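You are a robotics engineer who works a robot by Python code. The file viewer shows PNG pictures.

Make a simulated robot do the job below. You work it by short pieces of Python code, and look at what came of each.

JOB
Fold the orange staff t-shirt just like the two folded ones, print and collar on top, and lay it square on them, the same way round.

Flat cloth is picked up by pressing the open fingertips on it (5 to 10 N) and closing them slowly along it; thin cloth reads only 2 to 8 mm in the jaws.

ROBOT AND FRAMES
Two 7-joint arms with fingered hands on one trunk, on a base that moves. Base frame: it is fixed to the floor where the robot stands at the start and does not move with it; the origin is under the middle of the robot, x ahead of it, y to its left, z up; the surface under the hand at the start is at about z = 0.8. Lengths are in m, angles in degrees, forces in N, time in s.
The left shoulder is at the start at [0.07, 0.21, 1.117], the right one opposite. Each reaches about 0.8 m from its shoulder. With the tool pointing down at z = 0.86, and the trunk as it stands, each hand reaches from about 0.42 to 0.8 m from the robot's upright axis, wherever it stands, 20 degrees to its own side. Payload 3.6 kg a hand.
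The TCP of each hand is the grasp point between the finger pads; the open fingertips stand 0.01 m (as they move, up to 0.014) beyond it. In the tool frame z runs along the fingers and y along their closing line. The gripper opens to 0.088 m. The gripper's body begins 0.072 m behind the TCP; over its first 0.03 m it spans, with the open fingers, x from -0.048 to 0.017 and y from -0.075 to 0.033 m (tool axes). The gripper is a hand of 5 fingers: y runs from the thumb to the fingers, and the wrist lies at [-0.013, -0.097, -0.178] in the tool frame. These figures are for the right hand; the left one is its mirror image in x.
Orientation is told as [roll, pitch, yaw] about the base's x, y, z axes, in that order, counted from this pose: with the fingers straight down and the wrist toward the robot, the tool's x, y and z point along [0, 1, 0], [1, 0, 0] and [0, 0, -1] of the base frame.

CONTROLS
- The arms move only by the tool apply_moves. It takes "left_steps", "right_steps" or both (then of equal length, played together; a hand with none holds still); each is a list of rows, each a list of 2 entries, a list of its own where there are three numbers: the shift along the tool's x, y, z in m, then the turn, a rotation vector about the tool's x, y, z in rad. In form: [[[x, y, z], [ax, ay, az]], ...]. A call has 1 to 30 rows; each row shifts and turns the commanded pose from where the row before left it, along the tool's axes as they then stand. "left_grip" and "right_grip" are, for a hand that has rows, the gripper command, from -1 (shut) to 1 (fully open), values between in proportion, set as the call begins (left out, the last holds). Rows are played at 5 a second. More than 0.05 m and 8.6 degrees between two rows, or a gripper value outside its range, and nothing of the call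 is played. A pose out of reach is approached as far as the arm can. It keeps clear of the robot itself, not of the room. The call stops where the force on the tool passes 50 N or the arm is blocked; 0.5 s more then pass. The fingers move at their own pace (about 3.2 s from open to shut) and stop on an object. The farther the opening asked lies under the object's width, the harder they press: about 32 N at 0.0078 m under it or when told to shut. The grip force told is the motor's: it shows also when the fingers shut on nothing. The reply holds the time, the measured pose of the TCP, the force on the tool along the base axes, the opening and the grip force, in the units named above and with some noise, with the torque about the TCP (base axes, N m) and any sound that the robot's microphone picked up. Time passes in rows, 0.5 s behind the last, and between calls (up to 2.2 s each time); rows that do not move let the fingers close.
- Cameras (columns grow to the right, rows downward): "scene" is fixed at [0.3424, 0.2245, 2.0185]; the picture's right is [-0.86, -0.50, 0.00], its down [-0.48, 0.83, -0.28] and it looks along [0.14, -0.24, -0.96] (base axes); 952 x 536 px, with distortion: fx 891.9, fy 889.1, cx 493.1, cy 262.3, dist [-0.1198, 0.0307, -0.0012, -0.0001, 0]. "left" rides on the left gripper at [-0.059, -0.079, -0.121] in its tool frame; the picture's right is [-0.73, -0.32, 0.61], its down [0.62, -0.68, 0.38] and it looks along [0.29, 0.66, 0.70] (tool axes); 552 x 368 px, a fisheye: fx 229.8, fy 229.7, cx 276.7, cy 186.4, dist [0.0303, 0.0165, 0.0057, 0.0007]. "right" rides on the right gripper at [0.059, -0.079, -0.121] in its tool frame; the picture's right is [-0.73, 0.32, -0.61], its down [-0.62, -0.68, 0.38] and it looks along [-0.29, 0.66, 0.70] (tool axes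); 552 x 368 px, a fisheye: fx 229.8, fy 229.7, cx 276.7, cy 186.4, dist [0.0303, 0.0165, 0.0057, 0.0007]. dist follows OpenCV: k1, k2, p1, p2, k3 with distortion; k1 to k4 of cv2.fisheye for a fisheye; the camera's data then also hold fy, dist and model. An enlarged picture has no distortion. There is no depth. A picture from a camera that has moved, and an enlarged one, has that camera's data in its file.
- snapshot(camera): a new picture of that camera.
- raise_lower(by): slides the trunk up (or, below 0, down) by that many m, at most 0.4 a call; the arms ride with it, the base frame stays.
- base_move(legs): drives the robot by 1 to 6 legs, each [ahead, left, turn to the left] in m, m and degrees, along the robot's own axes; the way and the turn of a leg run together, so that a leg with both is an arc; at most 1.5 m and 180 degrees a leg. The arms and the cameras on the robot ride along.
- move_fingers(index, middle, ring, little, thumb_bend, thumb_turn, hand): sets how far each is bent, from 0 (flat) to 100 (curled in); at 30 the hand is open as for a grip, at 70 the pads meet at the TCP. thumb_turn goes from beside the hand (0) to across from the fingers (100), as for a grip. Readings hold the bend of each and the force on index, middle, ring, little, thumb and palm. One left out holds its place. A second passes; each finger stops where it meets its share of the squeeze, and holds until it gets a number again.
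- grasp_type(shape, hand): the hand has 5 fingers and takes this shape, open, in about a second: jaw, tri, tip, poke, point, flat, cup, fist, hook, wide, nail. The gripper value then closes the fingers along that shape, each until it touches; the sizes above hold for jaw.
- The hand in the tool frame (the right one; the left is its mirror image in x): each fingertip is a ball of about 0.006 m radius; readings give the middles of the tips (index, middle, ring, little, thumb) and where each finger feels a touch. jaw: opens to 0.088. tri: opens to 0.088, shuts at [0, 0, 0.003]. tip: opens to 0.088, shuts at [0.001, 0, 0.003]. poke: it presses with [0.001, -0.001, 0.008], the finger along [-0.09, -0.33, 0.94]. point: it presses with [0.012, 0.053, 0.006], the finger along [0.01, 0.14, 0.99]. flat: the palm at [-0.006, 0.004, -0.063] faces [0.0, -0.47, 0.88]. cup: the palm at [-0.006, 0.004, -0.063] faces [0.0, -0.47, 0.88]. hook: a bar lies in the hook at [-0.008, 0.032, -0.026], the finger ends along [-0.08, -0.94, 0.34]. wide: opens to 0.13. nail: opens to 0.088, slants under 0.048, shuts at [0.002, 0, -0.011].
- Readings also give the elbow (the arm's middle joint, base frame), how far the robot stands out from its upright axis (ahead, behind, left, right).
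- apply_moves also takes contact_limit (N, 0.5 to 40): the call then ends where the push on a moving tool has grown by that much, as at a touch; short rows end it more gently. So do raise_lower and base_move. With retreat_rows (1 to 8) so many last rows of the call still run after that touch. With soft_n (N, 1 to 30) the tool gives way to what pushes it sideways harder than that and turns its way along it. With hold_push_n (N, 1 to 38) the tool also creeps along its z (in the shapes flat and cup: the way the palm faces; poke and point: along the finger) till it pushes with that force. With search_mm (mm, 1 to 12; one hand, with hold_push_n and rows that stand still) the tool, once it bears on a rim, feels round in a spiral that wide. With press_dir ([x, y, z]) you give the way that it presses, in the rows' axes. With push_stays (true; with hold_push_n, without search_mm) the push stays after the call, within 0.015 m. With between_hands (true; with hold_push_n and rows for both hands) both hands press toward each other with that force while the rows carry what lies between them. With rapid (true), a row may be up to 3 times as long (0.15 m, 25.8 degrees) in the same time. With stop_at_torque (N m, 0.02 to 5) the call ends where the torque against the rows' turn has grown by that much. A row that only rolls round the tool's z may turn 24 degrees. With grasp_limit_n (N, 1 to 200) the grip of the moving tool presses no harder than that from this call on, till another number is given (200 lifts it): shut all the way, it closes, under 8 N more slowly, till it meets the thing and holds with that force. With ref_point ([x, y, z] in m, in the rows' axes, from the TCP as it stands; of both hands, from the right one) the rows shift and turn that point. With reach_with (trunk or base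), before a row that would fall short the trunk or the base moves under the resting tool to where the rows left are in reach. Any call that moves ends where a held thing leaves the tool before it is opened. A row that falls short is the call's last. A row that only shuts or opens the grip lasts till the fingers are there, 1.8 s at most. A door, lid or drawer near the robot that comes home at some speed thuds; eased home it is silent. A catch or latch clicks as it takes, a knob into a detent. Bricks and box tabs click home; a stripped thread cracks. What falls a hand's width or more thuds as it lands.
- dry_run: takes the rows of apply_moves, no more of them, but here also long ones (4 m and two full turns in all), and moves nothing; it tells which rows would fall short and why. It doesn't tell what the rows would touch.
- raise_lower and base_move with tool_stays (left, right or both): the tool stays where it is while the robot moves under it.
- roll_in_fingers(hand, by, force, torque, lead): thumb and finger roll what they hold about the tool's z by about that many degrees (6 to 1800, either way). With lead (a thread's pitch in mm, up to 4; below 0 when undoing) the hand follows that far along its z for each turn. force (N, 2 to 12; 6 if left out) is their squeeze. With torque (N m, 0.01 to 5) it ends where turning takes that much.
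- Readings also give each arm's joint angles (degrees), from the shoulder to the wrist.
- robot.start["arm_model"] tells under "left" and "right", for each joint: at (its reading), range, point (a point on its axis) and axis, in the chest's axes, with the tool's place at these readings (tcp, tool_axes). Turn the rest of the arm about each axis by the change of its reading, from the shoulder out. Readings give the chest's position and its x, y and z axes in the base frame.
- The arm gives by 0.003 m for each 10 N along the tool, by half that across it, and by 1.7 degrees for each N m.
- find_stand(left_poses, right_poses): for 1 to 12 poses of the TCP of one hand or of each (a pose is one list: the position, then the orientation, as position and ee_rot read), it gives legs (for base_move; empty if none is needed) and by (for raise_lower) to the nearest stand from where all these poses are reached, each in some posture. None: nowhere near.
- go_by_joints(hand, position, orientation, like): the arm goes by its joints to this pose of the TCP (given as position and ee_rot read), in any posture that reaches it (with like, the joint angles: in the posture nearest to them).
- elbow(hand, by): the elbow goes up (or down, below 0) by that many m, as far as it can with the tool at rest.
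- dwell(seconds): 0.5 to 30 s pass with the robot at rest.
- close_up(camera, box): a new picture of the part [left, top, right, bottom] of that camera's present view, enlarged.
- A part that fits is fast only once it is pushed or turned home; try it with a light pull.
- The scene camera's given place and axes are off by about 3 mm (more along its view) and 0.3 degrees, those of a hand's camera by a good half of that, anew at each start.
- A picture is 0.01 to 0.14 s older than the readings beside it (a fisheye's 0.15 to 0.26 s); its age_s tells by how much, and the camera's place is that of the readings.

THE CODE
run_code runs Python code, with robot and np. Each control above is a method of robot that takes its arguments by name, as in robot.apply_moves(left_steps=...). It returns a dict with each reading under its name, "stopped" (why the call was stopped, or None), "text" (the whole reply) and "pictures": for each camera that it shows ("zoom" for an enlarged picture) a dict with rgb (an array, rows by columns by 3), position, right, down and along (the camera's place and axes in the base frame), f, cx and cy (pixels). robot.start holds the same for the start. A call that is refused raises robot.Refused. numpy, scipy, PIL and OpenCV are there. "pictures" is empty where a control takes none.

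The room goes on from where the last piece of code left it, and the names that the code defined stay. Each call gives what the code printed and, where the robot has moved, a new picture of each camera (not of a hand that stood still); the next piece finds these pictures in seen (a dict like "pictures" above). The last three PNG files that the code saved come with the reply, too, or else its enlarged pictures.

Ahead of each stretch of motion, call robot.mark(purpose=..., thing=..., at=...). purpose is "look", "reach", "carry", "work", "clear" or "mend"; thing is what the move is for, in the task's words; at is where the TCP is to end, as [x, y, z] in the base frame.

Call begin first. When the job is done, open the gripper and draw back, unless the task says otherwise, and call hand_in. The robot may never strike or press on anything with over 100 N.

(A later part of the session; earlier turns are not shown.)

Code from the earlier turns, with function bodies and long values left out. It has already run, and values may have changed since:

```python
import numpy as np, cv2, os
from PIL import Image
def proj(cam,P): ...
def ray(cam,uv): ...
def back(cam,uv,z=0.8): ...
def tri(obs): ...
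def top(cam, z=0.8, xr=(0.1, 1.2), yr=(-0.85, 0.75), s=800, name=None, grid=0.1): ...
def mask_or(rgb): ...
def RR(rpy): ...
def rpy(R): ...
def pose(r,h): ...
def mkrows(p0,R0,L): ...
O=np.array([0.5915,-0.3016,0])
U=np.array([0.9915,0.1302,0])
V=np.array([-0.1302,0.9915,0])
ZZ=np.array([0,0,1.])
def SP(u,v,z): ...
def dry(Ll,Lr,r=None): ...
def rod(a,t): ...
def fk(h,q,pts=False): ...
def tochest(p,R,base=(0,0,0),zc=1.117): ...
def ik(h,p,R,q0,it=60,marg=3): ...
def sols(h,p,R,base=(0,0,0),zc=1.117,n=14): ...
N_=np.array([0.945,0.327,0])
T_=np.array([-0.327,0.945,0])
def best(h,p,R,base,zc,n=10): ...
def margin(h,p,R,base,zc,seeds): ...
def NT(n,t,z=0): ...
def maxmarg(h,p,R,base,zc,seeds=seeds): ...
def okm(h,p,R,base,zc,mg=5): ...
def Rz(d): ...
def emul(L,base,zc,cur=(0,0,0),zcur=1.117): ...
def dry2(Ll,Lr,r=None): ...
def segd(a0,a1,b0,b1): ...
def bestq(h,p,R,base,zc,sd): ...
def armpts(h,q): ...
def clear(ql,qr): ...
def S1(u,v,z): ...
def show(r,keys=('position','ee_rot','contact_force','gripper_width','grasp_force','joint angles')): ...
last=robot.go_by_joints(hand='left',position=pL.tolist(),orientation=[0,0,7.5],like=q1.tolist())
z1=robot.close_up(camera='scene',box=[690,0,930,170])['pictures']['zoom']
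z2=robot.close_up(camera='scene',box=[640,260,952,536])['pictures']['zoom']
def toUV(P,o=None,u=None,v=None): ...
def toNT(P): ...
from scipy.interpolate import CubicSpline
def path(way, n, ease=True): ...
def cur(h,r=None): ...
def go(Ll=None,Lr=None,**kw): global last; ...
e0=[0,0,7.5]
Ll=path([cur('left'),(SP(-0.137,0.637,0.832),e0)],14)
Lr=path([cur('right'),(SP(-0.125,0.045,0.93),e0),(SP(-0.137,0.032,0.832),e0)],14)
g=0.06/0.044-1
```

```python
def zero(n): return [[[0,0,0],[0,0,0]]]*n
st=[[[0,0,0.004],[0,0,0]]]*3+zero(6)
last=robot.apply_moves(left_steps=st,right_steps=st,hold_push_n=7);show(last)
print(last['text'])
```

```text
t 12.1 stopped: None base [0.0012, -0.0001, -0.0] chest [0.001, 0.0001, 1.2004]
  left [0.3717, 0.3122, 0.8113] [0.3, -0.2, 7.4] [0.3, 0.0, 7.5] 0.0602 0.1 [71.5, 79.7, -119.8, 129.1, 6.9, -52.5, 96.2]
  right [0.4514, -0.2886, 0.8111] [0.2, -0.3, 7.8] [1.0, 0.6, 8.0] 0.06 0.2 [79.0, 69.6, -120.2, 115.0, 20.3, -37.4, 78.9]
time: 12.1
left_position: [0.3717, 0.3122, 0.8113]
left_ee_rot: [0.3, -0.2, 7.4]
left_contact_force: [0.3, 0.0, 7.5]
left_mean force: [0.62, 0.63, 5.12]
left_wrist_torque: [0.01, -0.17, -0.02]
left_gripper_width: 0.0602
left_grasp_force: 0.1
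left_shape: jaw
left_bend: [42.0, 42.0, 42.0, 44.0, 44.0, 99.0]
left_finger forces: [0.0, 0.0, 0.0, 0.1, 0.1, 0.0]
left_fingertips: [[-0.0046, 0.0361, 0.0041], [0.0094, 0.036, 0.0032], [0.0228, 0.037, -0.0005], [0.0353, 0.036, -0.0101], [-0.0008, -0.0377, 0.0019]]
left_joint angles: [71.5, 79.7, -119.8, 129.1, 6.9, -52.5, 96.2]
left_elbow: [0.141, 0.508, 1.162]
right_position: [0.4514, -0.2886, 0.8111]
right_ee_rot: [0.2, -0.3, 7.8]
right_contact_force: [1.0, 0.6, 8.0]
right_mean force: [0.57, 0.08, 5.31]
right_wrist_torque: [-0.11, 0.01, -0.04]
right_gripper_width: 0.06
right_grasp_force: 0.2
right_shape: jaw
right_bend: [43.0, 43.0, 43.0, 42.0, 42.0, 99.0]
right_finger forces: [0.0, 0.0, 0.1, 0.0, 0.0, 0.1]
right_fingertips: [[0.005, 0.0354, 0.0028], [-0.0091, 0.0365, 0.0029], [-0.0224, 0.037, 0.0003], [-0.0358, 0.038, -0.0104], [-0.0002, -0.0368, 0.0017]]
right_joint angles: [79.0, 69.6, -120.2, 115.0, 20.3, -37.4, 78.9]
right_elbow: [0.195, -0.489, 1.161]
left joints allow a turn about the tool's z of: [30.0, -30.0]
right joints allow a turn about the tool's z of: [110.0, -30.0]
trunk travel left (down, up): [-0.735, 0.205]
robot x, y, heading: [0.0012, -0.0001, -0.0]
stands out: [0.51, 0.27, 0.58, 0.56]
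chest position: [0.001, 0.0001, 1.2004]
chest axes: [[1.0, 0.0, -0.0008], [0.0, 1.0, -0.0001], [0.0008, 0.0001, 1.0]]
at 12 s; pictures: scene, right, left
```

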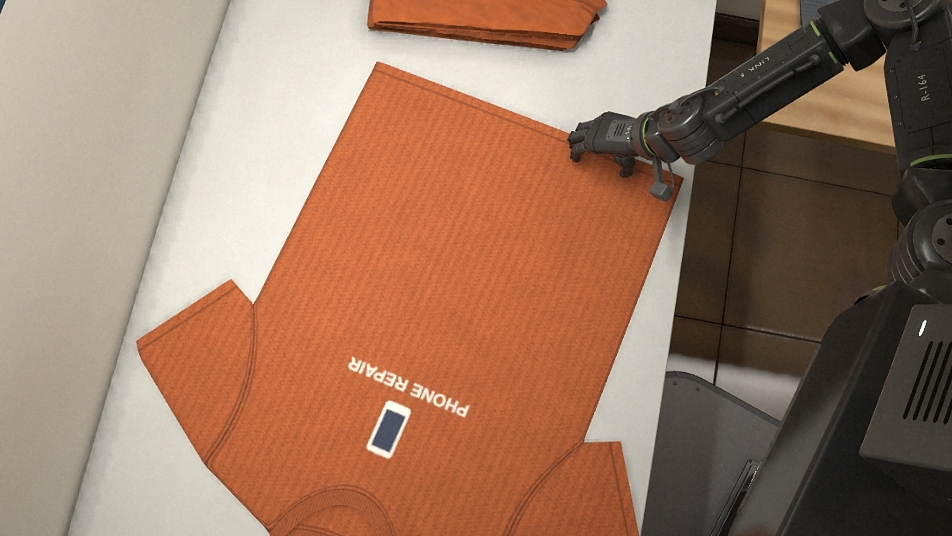

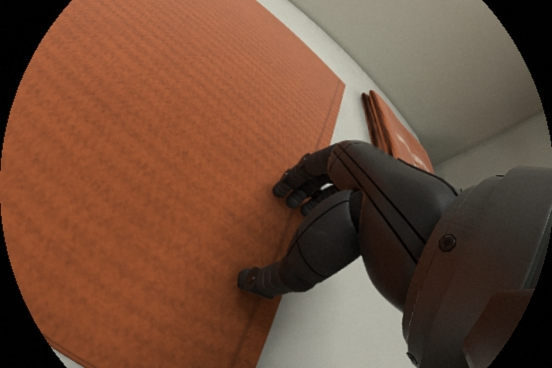

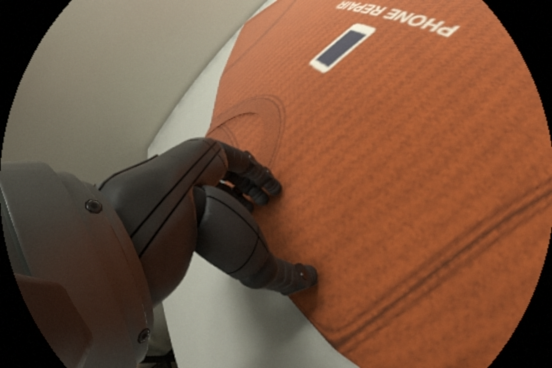

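```python
last=robot.apply_moves(left_steps=zero(12),right_steps=zero(12),hold_push_n=7,left_grip=-1,right_grip=-1);show(last)
for h in ('left','right'): print(last[h+'_finger forces'],last[h+'_fingertips'])
zl=robot.close_up(camera='left',box=[200,140,380,320])
zr=robot.close_up(camera='right',box=[180,140,360,320])
```

```text
t 18.0 stopped: None base [0.0012, -0.0001, -0.0] chest [0.0006, -0.0001, 1.2004]
  left [0.372, 0.3117, 0.8119] [0.3, 0.2, 7.4] [-0.4, -2.2, 7.7] 0.0 31.8 [71.5, 79.7, -119.4, 129.1, 7.8, -52.5, 95.6]
  right [0.4513, -0.2881, 0.8123] [0.3, -0.2, 7.8] [-0.1, 1.8, 7.0] 0.0 32.5 [79.3, 69.6, -120.2, 115.1, 21.0, -37.4, 78.5]
[0.0, 0.1, 0.0, 0.1, 0.1, 0.0] [[-0.0049, 0.0035, 0.004], [0.0095, 0.002, 0.004], [0.0232, -0.001, -0.0006], [0.0361, 0.0308, -0.0093], [-0.0002, -0.0115, 0.0033]]
[0.0, 0.0, 0.1, 0.0, 0.0, 0.1] [[0.0058, 0.0044, 0.0039], [-0.0097, 0.0017, 0.0042], [-0.0232, -0.0013, -0.0003], [-0.0351, -0.0006, -0.0097], [-0.0003, -0.0096, 0.0024]]
at 18 s; pictures: scene, right, left, 040_zoom.png, 041_zoom.png
```

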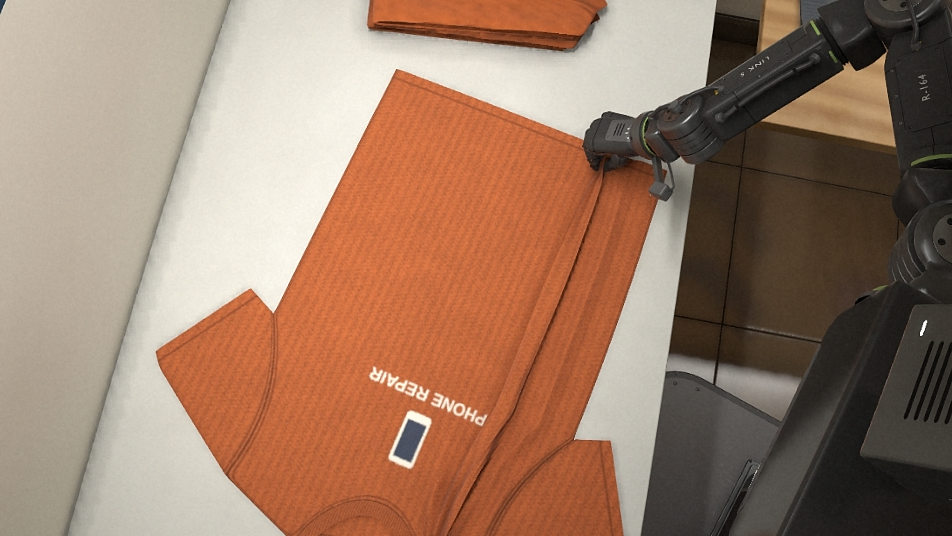

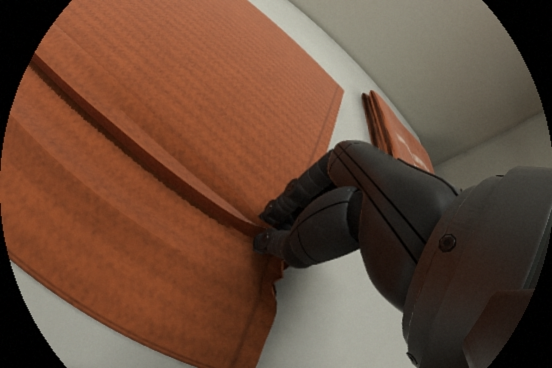

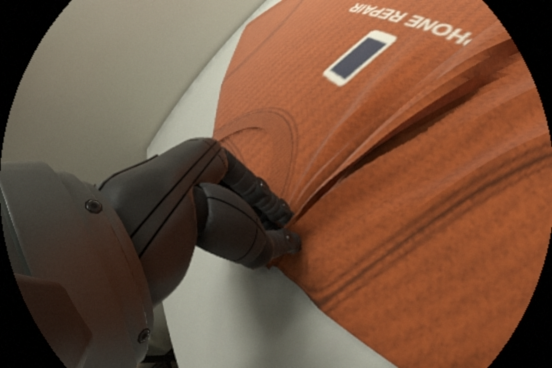

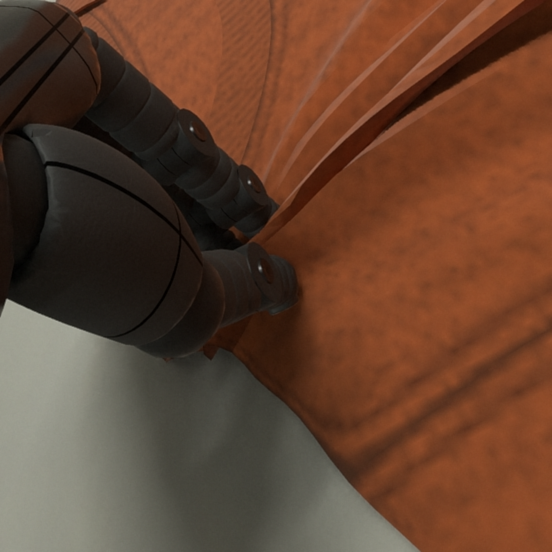

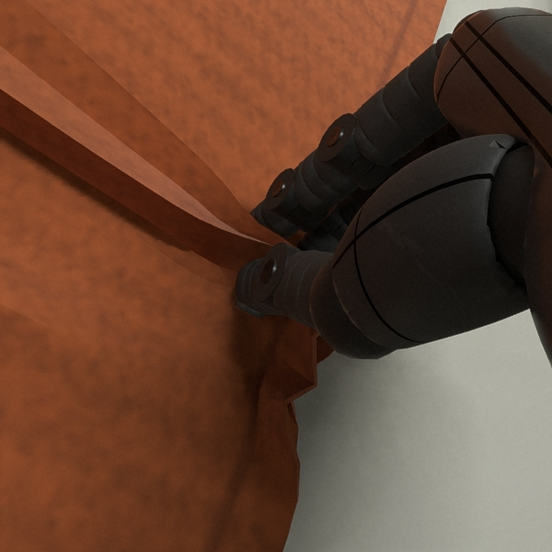

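```python
pL,eL=cur('left');pR,eR=cur('right');print(toUV([pL,pR]))
def pair(seq,f=SP,yaw=7.5,vl=0.637,vr=0.032):
    return [(f(u,vl,z),RR([0,p,yaw])) for u,z,p in seq],[(f(u,vr,z),RR([0,p,yaw])) for u,z,p in seq]
for ut,pt in ((0.255,-50),(0.28,-58)):
    d=ut-0.28
    seq=[(-0.12,0.87,-5),(0.03,1.02,-25),(ut,1.2,pt),(0.09+d,1.02,-30),(-0.115+d,0.822,-12),(-0.13+d,0.87,-5),(0.137+d,0.87,0),(0.137+d,0.812,0),(0.05+d,0.95,0),(-0.10+d,1.045,0),(0.0+d,0.95,0),(0.11+d,0.82,10)]
    print(ut,dry2(*pair(seq)))
```

```text
[[-0.138  0.637]
 [-0.137  0.032]]
0.255 every row is in reach
0.28 every row is in reach
at 18 s; pictures: scene
```

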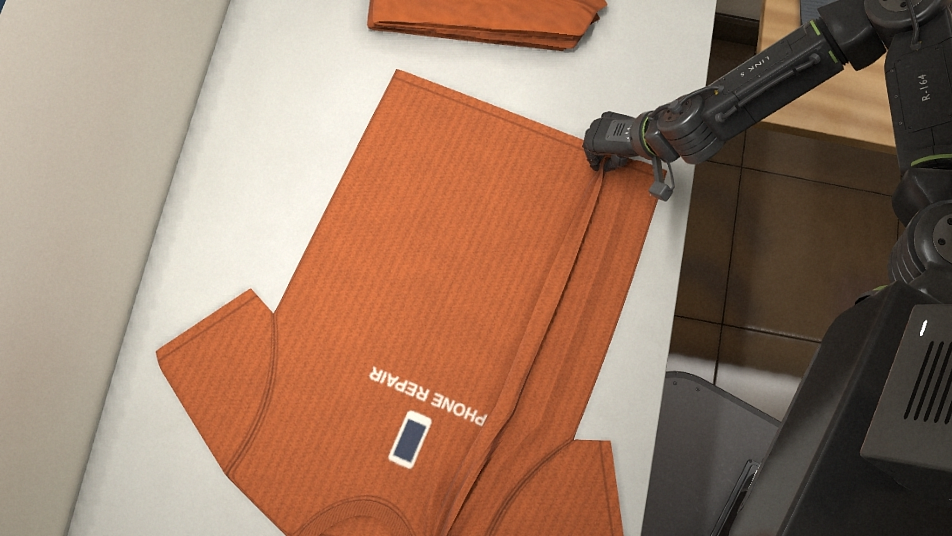

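```python
robot.mark(purpose='work',thing='orange t-shirt, fold the near side behind',at=SP(0.255,0.032,1.2).tolist())
Ll=path([cur('left'),(SP(-0.125,0.638,0.86),[0,-3,7.5]),(SP(0.03,0.639,1.02),[0,-25,7.5])],16)
Lr=path([cur('right'),(SP(-0.125,0.031,0.86),[0,-3,7.5]),(SP(0.03,0.030,1.02),[0,-25,7.5])],16)
go(Ll,Lr)
```

```text
t 21.8 stopped: None base [0.0012, -0.0001, -0.0] chest [0.003, 0.0001, 1.2003]
  left [0.5374, 0.3369, 1.0185] [0.1, -25.0, 7.6] [0.9, -0.7, 0.8] 0.0 31.7 [86.0, 80.7, -98.0, 124.8, 20.6, -52.6, 80.0]
  right [0.6177, -0.2679, 1.0161] [-0.5, -24.9, 7.3] [0.4, 0.2, -0.3] 0.0 32.0 [93.5, 64.2, -105.8, 107.7, 27.5, -37.5, 72.8]
at 22 s; pictures: scene, right, left
```

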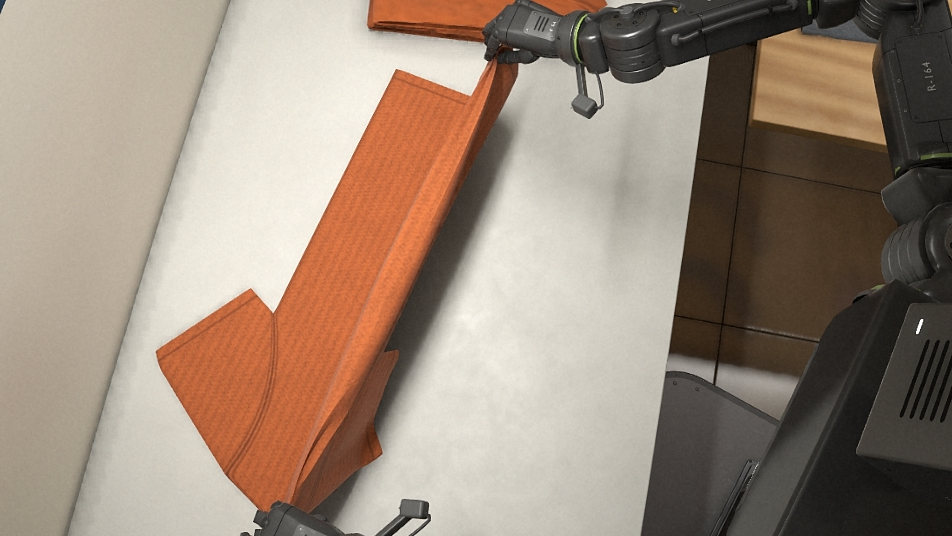

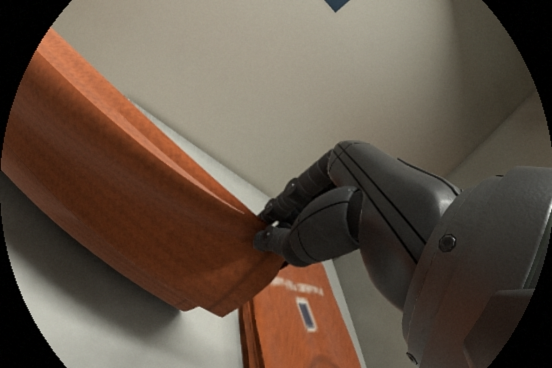

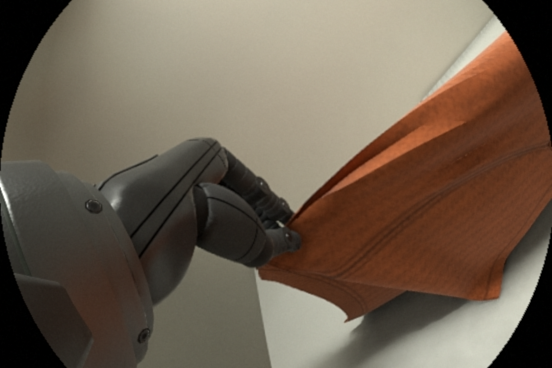

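```python
P2=dict(seen)
za=robot.close_up(camera='right',box=[120,190,400,368])['pictures']['zoom']
zb=robot.close_up(camera='scene',box=[220,300,520,536])['pictures']['zoom']
zc_=robot.close_up(camera='scene',box=[380,0,620,200])['pictures']['zoom']
```

```text
at 23 s; pictures: 048_zoom.png, 049_zoom.png, 050_zoom.png
```

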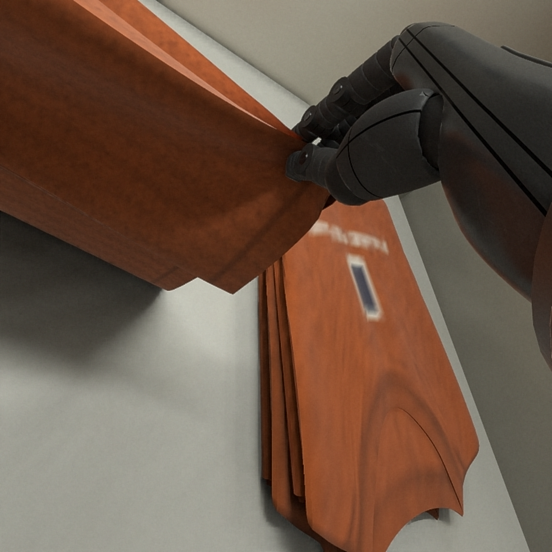

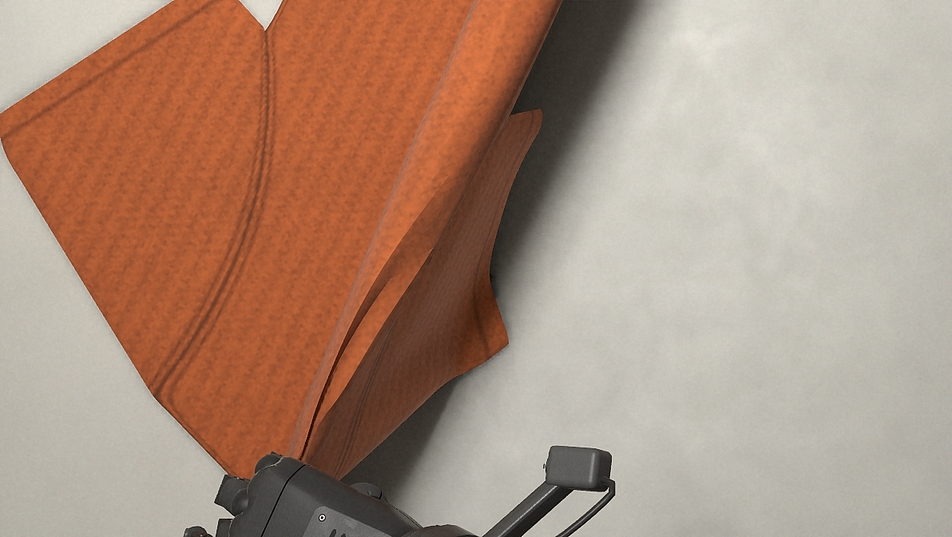

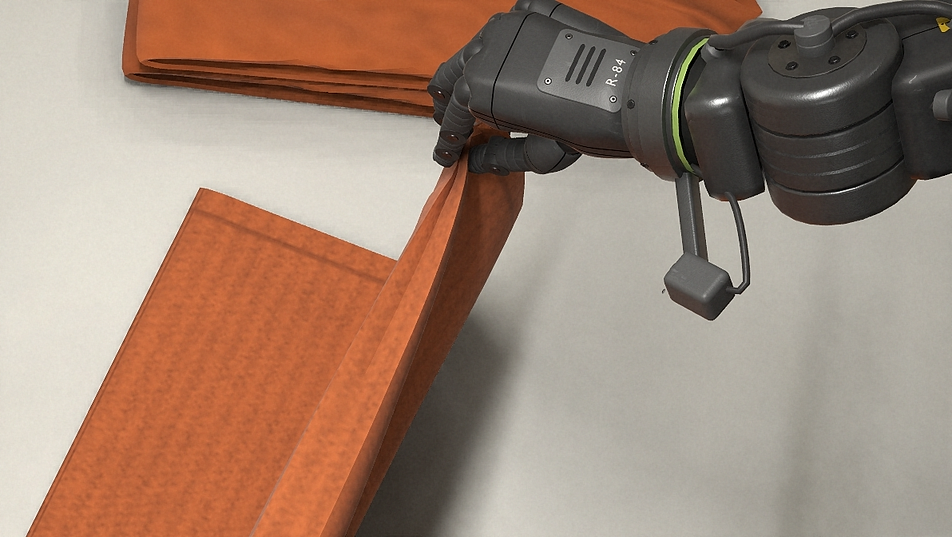

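```python
Ll=path([cur('left'),(SP(0.255,0.640,1.195),[0,-50,7.5])],14)
Lr=path([cur('right'),(SP(0.255,0.029,1.195),[0,-50,7.5])],14)
go(Ll,Lr)
```

```text
t 27.1 stopped: None base [0.0012, -0.0001, -0.0] chest [0.0048, 0.0005, 1.1991]
  left [0.7602, 0.3673, 1.1946] [-0.3, -50.1, 7.6] [1.8, -1.1, 1.7] 0.0 32.2 [95.7, 53.0, -92.1, 75.4, 13.6, -30.3, 79.2]
  right [0.8408, -0.2396, 1.1961] [0.0, -50.1, 7.7] [1.2, -1.2, -1.5] 0.0 32.7 [97.6, 28.0, -99.9, 44.0, 31.3, -8.4, 68.1]
at 27 s; pictures: scene, right, left
```

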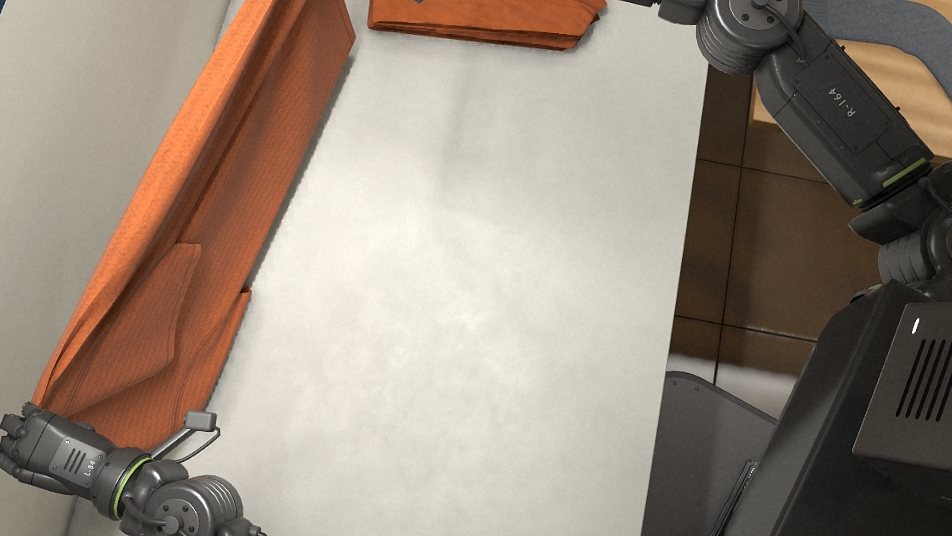

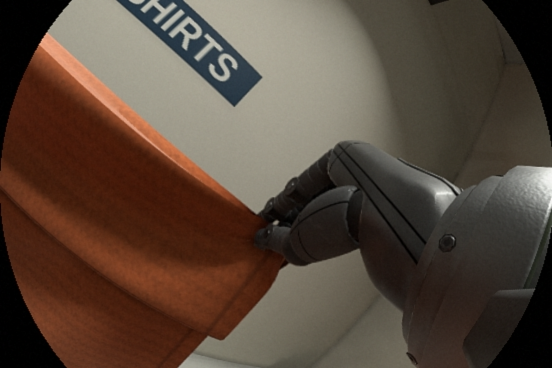

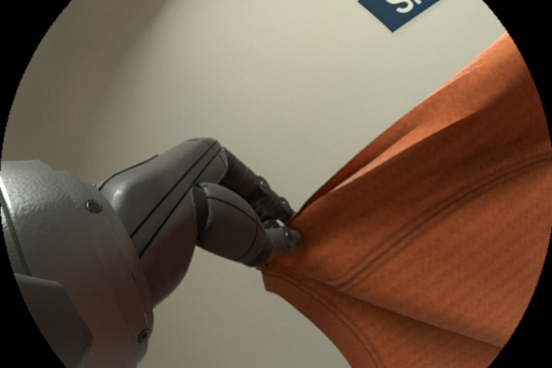

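```python
robot.mark(purpose='carry',thing='orange t-shirt',at=[0.931,-0.085,1.196])
last=robot.base_move(legs=[[0.014,-0.257,26.5]]);show(last);print(last['stands out'])
```

```text
t 29.6 stopped: None base [0.0748, -0.2426, 26.7] chest [0.0758, -0.237, 1.1991]
  left [0.5872, 0.4297, 1.1951] [-0.2, -50.2, 34.1] [1.8, 0.7, 1.5] 0.0 31.8 [95.7, 53.0, -92.1, 75.2, 13.6, -30.1, 79.1]
  right [0.9311, -0.0784, 1.1953] [0.1, -50.1, 34.1] [2.1, 0.0, -1.2] 0.0 31.9 [97.4, 28.2, -99.6, 44.1, 31.0, -8.4, 68.1]
[0.86, 0.27, 0.5, 0.39]
at 30 s; pictures: scene, right, left
```

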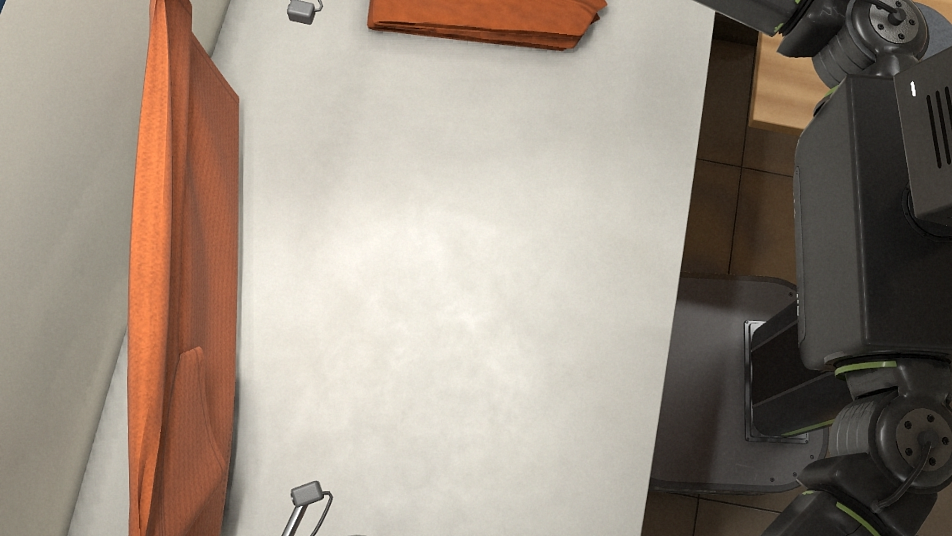

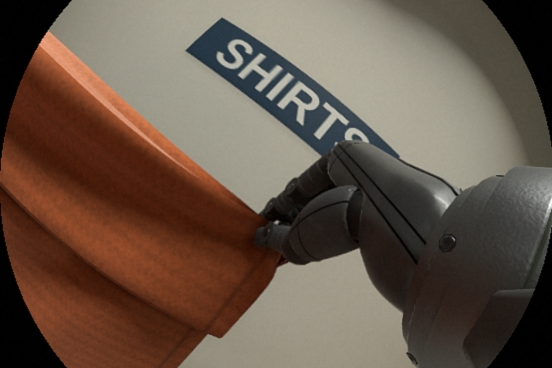

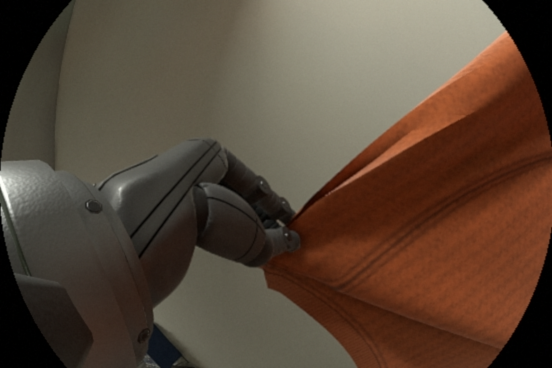

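```python
pL,eL=cur('left');pR,eR=cur('right')
V1=pL-pR;V1[2]=0;span=np.linalg.norm(V1);V1/=span;U1=np.array([V1[1],-V1[0],0]);TH=np.degrees(np.arctan2(U1[1],U1[0]));print(TH,span)
O1=pR*[1,1,0]-0.029*V1-0.255*U1
def S1(u,v,z): return O1+u*U1+v*V1+z*ZZ
def uv1(P): 
    P=np.atleast_2d(P);return np.c_[(P-O1)@U1,(P-O1)@V1,P[:,2]].round(3)
sc=seen['scene']
for z in (0.81,0.83,0.85): print(uv1(back(sc,[(238,97),(238,300)],z)).tolist())
for z in (0.97,1.0,1.03,1.06): print(uv1(back(sc,[(202,350),(225,465)],z)).tolist())
print(tri([(sc,(191,31)),(seen['right'],(222,337))]))
zb=robot.close_up(camera='scene',box=[60,300,360,536])['pictures']['zoom']
```

```text
34.09152769903729 0.6135412129596511
[[0.281, -0.029, 0.81], [0.276, 0.289, 0.81]]
[[0.276, -0.018, 0.83], [0.27, 0.295, 0.83]]
[[0.27, -0.008, 0.85], [0.265, 0.3, 0.85]]
[[0.275, 0.391, 0.97], [0.246, 0.53, 0.97]]
[[0.265, 0.398, 1.0], [0.237, 0.533, 1.0]]
[[0.255, 0.404, 1.03], [0.228, 0.535, 1.03]]
[[0.246, 0.41, 1.06], [0.219, 0.537, 1.06]]
(array([ 0.94693838, -0.09073227,  1.09213904]), [array([  0.4, -12.3]), array([-17.8,  -2.8])])
at 31 s; pictures: 055_zoom.png
```

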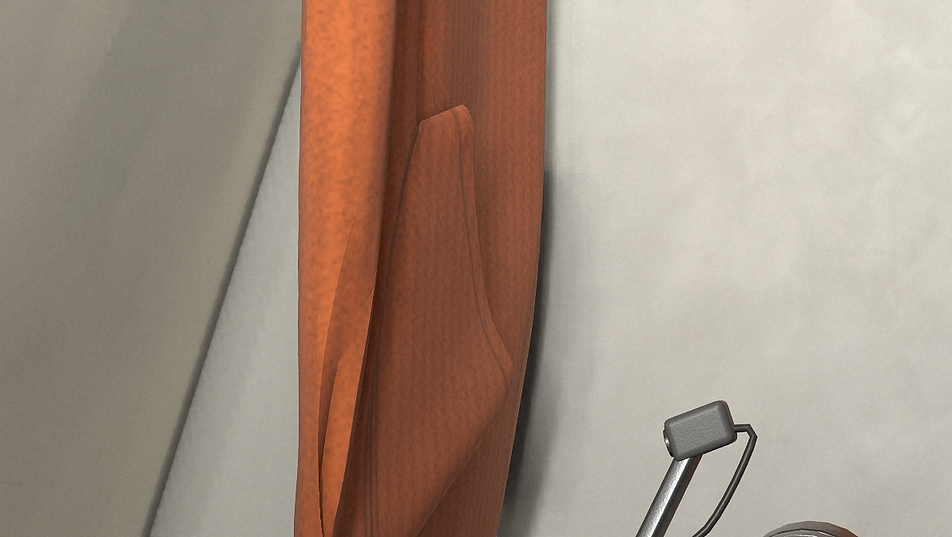

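```python
VL=0.029+span;VR=0.029
def both(way,n,f=None,yaw=None,vl=None,vr=None,ease=True):
    f=f or S1;yaw=TH if yaw is None else yaw;vl=VL if vl is None else vl;vr=VR if vr is None else vr
    return (path([cur('left')]+[(f(u,vl,z),[0,p,yaw]) for u,z,p in way],n,ease),path([cur('right')]+[(f(u,vr,z),[0,p,yaw]) for u,z,p in way],n,ease))
Ll,Lr=both([(0.232,1.153,-47),(0.09,1.02,-32),(-0.025,0.92,-21)],22)
print(dry2(Ll+[(S1(-0.145,VL,0.825),RR([0,-12,TH]))],Lr+[(S1(-0.145,VR,0.825),RR([0,-12,TH]))]))
robot.mark(purpose='work',thing='orange t-shirt, fold the near side behind',at=S1(-0.145,VR,0.825).tolist())
go(Ll,Lr)
```

```text
every row is in reach
t 36.9 stopped: None base [0.0748, -0.2426, 26.7] chest [0.0735, -0.2375, 1.1986]
  left [0.3551, 0.2729, 0.9205] [0.0, -20.9, 34.0] [1.3, 0.2, 0.8] 0.0 31.9 [70.3, 82.2, -100.6, 127.8, 2.8, -51.8, 93.4]
  right [0.6989, -0.2346, 0.9202] [-0.1, -20.9, 34.1] [0.3, 0.3, 0.2] 0.0 31.9 [72.1, 69.0, -96.4, 112.0, 13.4, -36.9, 78.4]
at 37 s; pictures: scene, right, left
```

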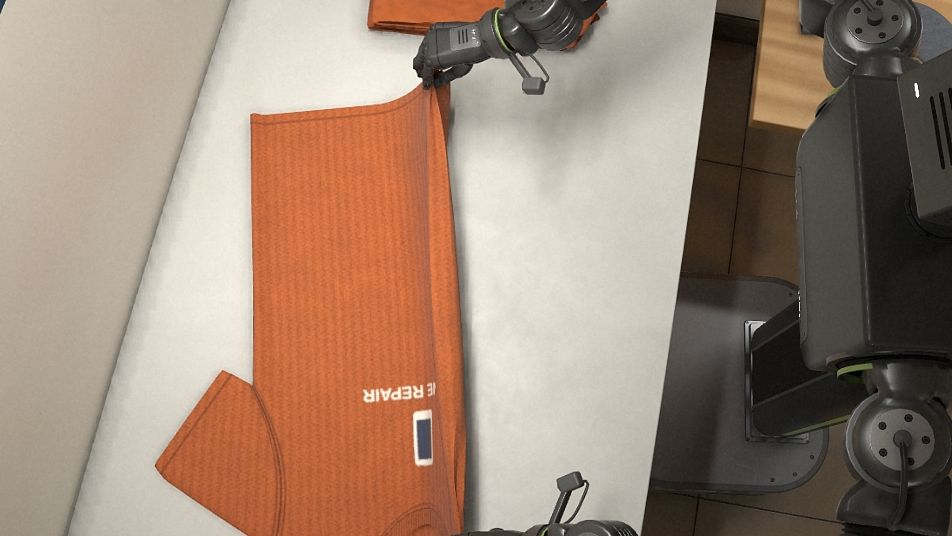

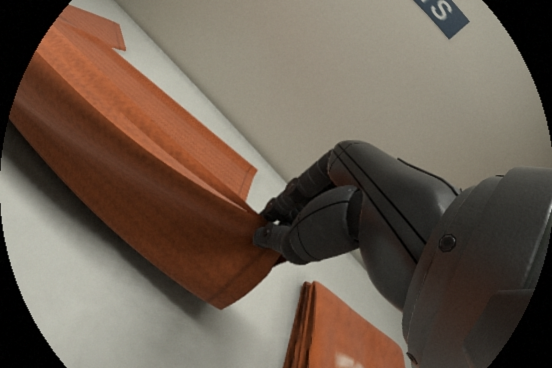

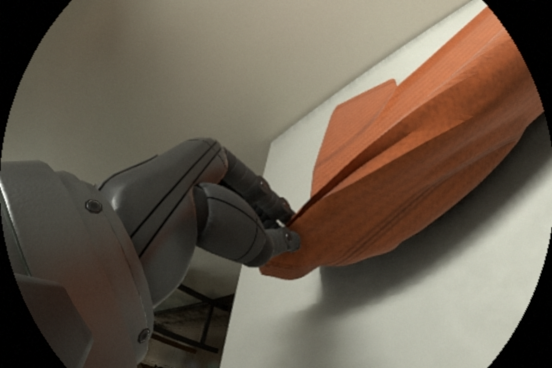

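```python
print(uv1(back(seen['scene'],[(251,114),(253,380),(156,466)],0.803)))
Ll,Lr=both([(-0.085,0.872,-17),(-0.14,0.822,-14)],11)
go(Ll,Lr)
```

```text
[[ 0.263 -0.002  0.803]
 [ 0.256  0.403  0.803]
 [ 0.391  0.514  0.803]]
t 39.7 stopped: None base [0.0748, -0.2426, 26.7] chest [0.0729, -0.2379, 1.1998]
  left [0.2603, 0.2084, 0.822] [0.2, -14.2, 33.9] [1.7, -0.4, 0.8] 0.0 31.5 [58.1, 82.2, -114.5, 132.1, -20.0, -57.9, 110.6]
  right [0.6043, -0.3002, 0.8224] [0.0, -14.3, 34.1] [0.9, 0.9, 0.2] 0.0 32.5 [56.1, 76.2, -100.6, 119.4, -9.2, -37.7, 94.5]
at 40 s; pictures: scene, right, left
```

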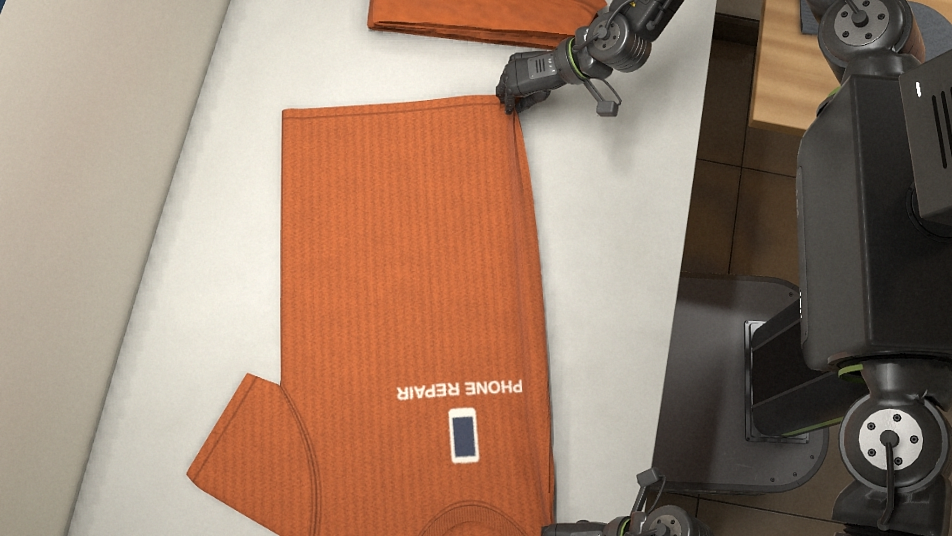

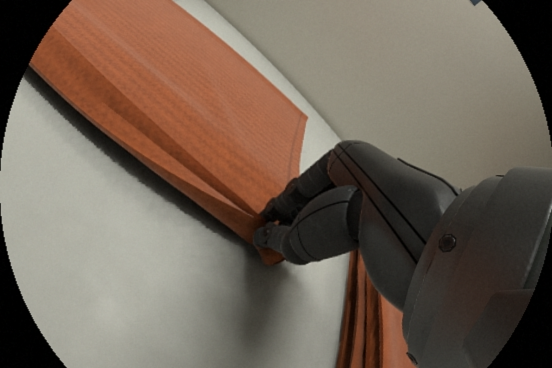

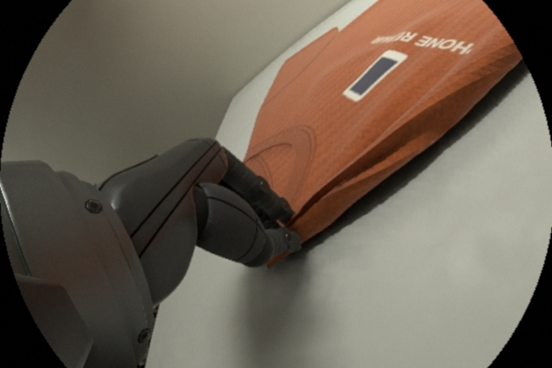

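```python
print(uv1(back(seen['scene'],[(283,110),(281,380),(187,477),(463,435),(548,380),(540,270)],0.805)))
robot.mark(purpose='clear',thing='orange t-shirt',at=S1(-0.10,VR,0.90).tolist())
def lin(way,ns):
    # piecewise rows for both hands: way = [(u,z,pitch)], ns rows each
    out=[]
    for h,v in (('left',VL),('right',VR)):
        p,e=cur(h);L=[]
        for (u,z,pt),n in zip(way,ns):
            q=S1(u,v,z);e2=np.array([0,pt,TH])
            L+=[(p+(q-p)*(i+1)/n,RR(e+(e2-e)*(i+1)/n)) for i in range(n)];p,e=q,e2
        out.append(L)
    return out
Ll,Lr=lin([(-0.141,0.822,-14),(-0.165,0.830,-8),(-0.165,0.85,-5),(-0.14,0.885,-2),(-0.10,0.90,0)],[2,8,2,3,3])
print(dry2(Ll,Lr))
go(Ll,Lr,left_grip=g,right_grip=g)
```

```text
[[ 0.213 -0.004  0.805]
 [ 0.216  0.406  0.805]
 [ 0.346  0.531  0.805]
 [-0.03   0.496  0.805]
 [-0.15   0.429  0.805]
 [-0.152  0.272  0.805]]
every row is in reach
t 44.0 stopped: None base [0.0748, -0.2426, 26.7] chest [0.0732, -0.2376, 1.1984]
  left [0.2922, 0.2308, 0.8995] [-0.3, 0.2, 34.2] [-0.9, -1.0, 0.0] 0.0587 0.1 [71.7, 86.5, -98.6, 133.6, 32.2, -56.2, 75.4]
  right [0.637, -0.2767, 0.9] [0.3, 0.3, 34.1] [0.1, 0.2, -0.8] 0.0578 0.0 [78.1, 73.1, -99.6, 117.6, 46.0, -47.3, 55.3]
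at 44 s; pictures: scene, right, left
```

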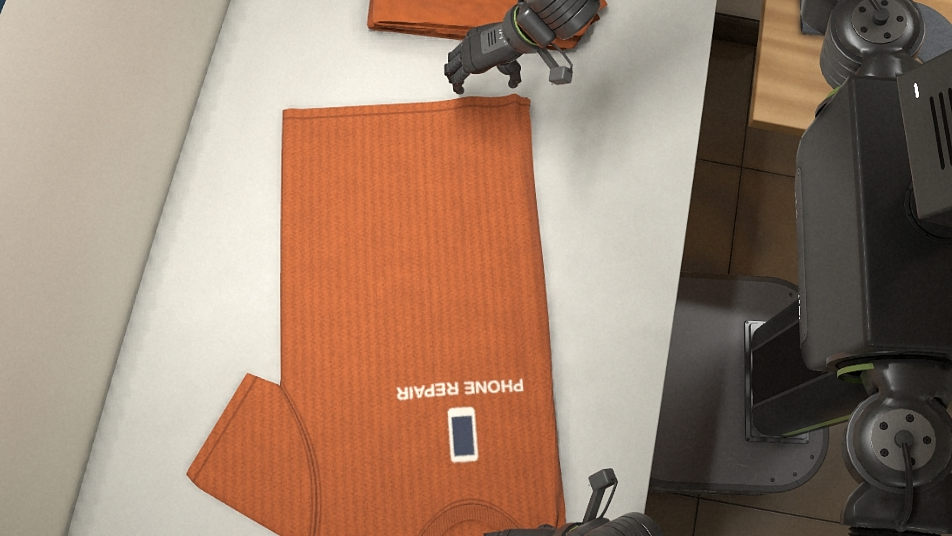

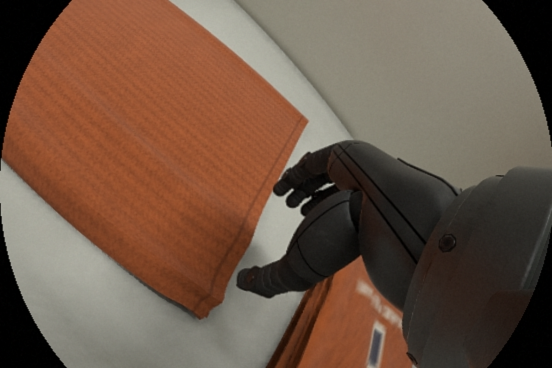

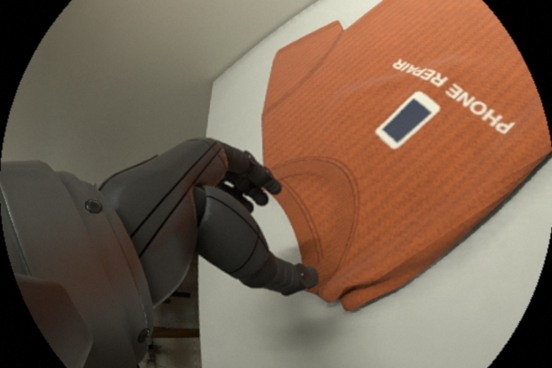

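```python
def topf(cam,f,z=0.806,ur=(-0.25,0.42),vr=(-0.08,0.78),s=1100,name=None,grid=0.05):
    H=int((ur[1]-ur[0])*s);W=int((vr[1]-vr[0])*s)
    us=ur[1]-(np.arange(H)+.5)/s;vs=vr[1]-(np.arange(W)+.5)/s
    o=f(0,0,z);P=o+us[:,None,None]*(f(1,0,z)-o)+vs[None,:,None]*(f(0,1,z)-o)
    uv=proj(cam,P).astype(np.float32)
    im=cv2.remap(np.ascontiguousarray(cam['rgb']),uv[...,0],uv[...,1],cv2.INTER_CUBIC)
    ov=im.copy()
    for x in np.arange(np.ceil(ur[0]/grid)*grid,ur[1],grid):
        r=int((ur[1]-x)*s);cv2.line(ov,(0,r),(W,r),(0,255,255),1)
        for q in (im,ov):cv2.putText(q,'%.2f'%x,(2,r-2),0,0.4,(0,90,255),1)
    for y in np.arange(np.ceil(vr[0]/grid)*grid,vr[1],grid):
        c=int((vr[1]-y)*s);cv2.line(ov,(c,0),(c,H),(0,255,255),1)
        for q in (im,ov):cv2.putText(q,'%.2f'%y,(c+2,12),0,0.4,(0,90,255),1)
    im=cv2.addWeighted(im,0.8,ov,0.2,0)
    if name: Image.fromarray(im).save(name)
    return im
topf(seen['scene'],S1,name='a.png')
z1=robot.close_up(camera='left',box=[260,170,460,340])['pictures']['zoom'];Image.fromarray(z1['rgb']).save('b.png')
z2=robot.close_up(camera='right',box=[130,210,270,340])['pictures']['zoom'];Image.fromarray(z2['rgb']).save('c.png')
print(uv1(back(seen['left'],[(347,310),(333,302),(420,268),(278,50),(262,120)],0.806)))
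```

```text
[[-0.155  0.663  0.806]
 [-0.141  0.672  0.806]
 [-0.158  0.587  0.806]
 [ 0.354  0.523  0.806]
 [ 0.169  0.645  0.806]]
at 44 s; pictures: a.png, b.png, c.png
```

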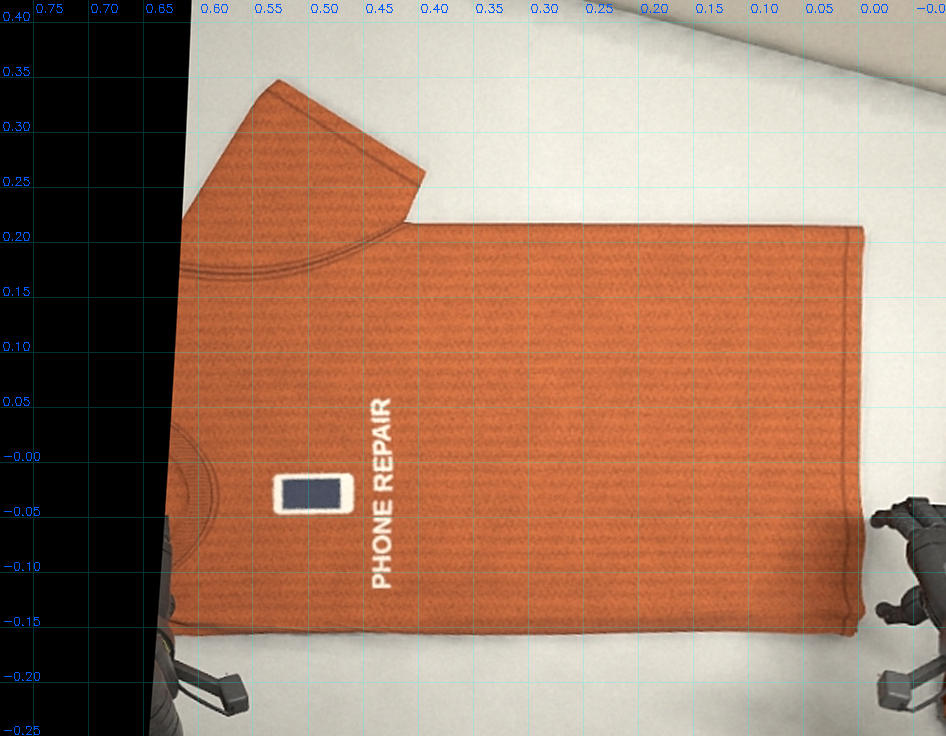

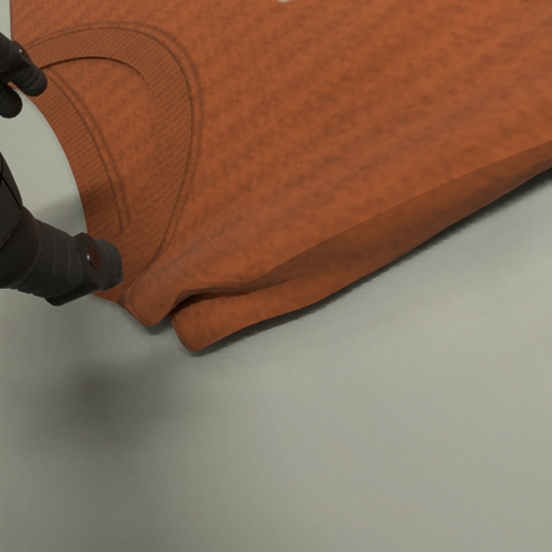

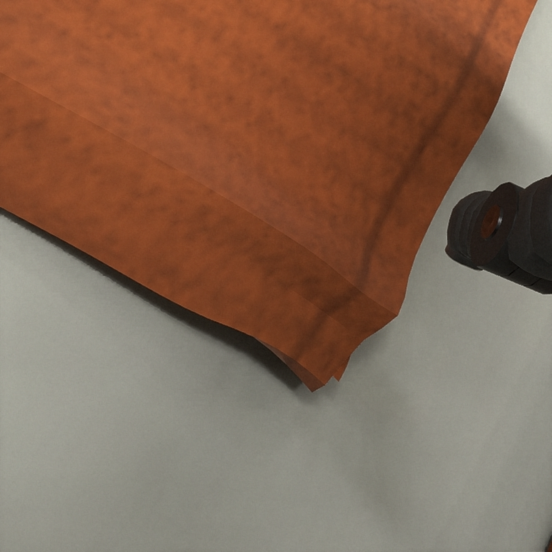

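```python
VL=0.630;VR=0.027
g2=0.05/0.044-1
Ll,Lr=both([(0.02,0.895,0),(0.10,0.86,0),(0.116,0.828,0)],11)
fut=[(0.11,0.812,0),(0.086,0.865,0),(0.05,0.94,0),(-0.008,1.0,0),(-0.084,1.035,0),(-0.115,1.048,0),(0,0.935,5),(0.104,0.824,12),(0.13,0.83,8)]
a_,b_=pair(fut,S1,TH,VL,VR)
print(dry2(Ll+a_,Lr+b_))
robot.mark(purpose='reach',thing='orange t-shirt, far side crease',at=S1(0.116,VR,0.812).tolist())
go(Ll,Lr,left_grip=g2,right_grip=g2)
```

```text
right hand would fall short: row 20 (row 20: the arm is stretched; short by 0.016 m and 2.0 degrees; the last pose is in reach with the trunk moved by -0.05 m; with reach_with the robot looks for a place from which the rows are in reach)
t 46.9 stopped: None base [0.0748, -0.2426, 26.7] chest [0.0747, -0.2366, 1.1993]
  left [0.4794, 0.3427, 0.8282] [0.1, -0.1, 34.2] [-1.0, 0.1, 0.7] 0.0488 0.1 [73.1, 50.7, -99.8, 75.5, 51.1, -38.2, 56.3]
  right [0.8179, -0.1579, 0.8273] [-0.2, -0.1, 34.1] [0.1, 0.8, 0.7] 0.049 0.0 [71.9, 29.7, -94.3, 45.3, 77.6, -33.1, 15.8]
at 47 s; pictures: scene, right, left
```

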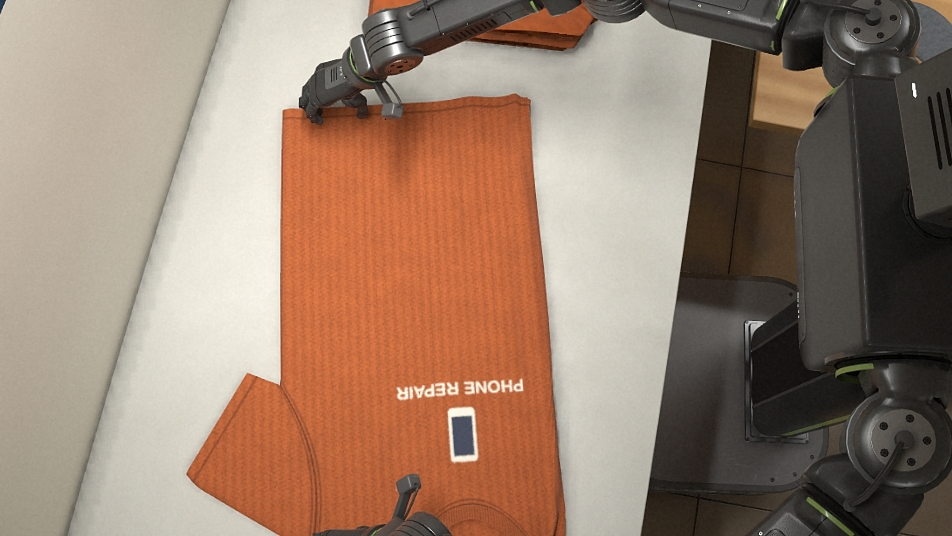

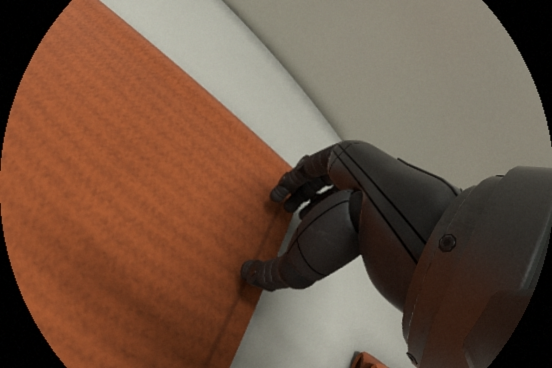

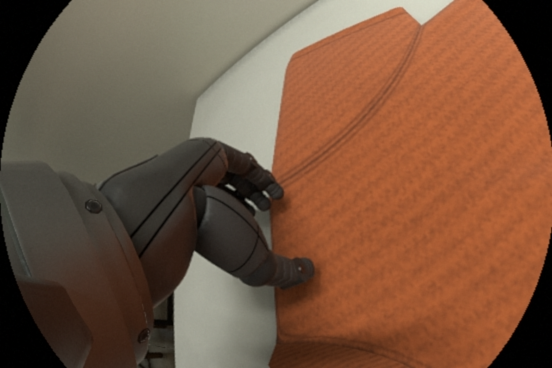

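```python
st=[[[0,0,0.004],[0,0,0]]]*3+zero(4)
last=robot.apply_moves(left_steps=st,right_steps=st,hold_push_n=7);show(last)
st=[[[0,-0.001,0],[0,0,0]]]*6+zero(4)
last=robot.apply_moves(left_steps=st,right_steps=st,hold_push_n=7,left_grip=-1,right_grip=-1);show(last)
print(uv1([cur('left')[0],cur('right')[0]]))
```

```text
t 48.9 stopped: None base [0.0749, -0.2426, 26.7] chest [0.0724, -0.238, 1.1993]
  left [0.4796, 0.3424, 0.8115] [0.0, -0.2, 34.3] [-1.2, -0.8, 9.1] 0.0498 11.2 [70.9, 48.9, -99.5, 72.3, 50.3, -36.1, 56.6]
  right [0.8178, -0.158, 0.8118] [-0.2, -0.3, 34.1] [1.1, 1.4, 9.2] 0.0515 0.2 [69.6, 27.1, -92.8, 40.1, 79.4, -31.5, 11.8]
t 51.7 stopped: None base [0.0748, -0.2426, 26.7] chest [0.0723, -0.2375, 1.1993]
  left [0.4746, 0.3395, 0.8117] [-0.1, -0.5, 34.3] [-0.5, 0.2, 8.7] 0.0047 32.4 [70.5, 50.1, -99.1, 74.5, 48.3, -36.7, 58.4]
  right [0.8121, -0.1612, 0.8118] [-0.2, -0.1, 34.1] [-1.0, 0.9, 6.3] 0.0 31.9 [69.8, 29.2, -93.6, 44.1, 77.0, -31.6, 15.4]
[[0.111 0.631 0.812]
 [0.11  0.027 0.812]]
at 52 s; pictures: scene, right, left
```

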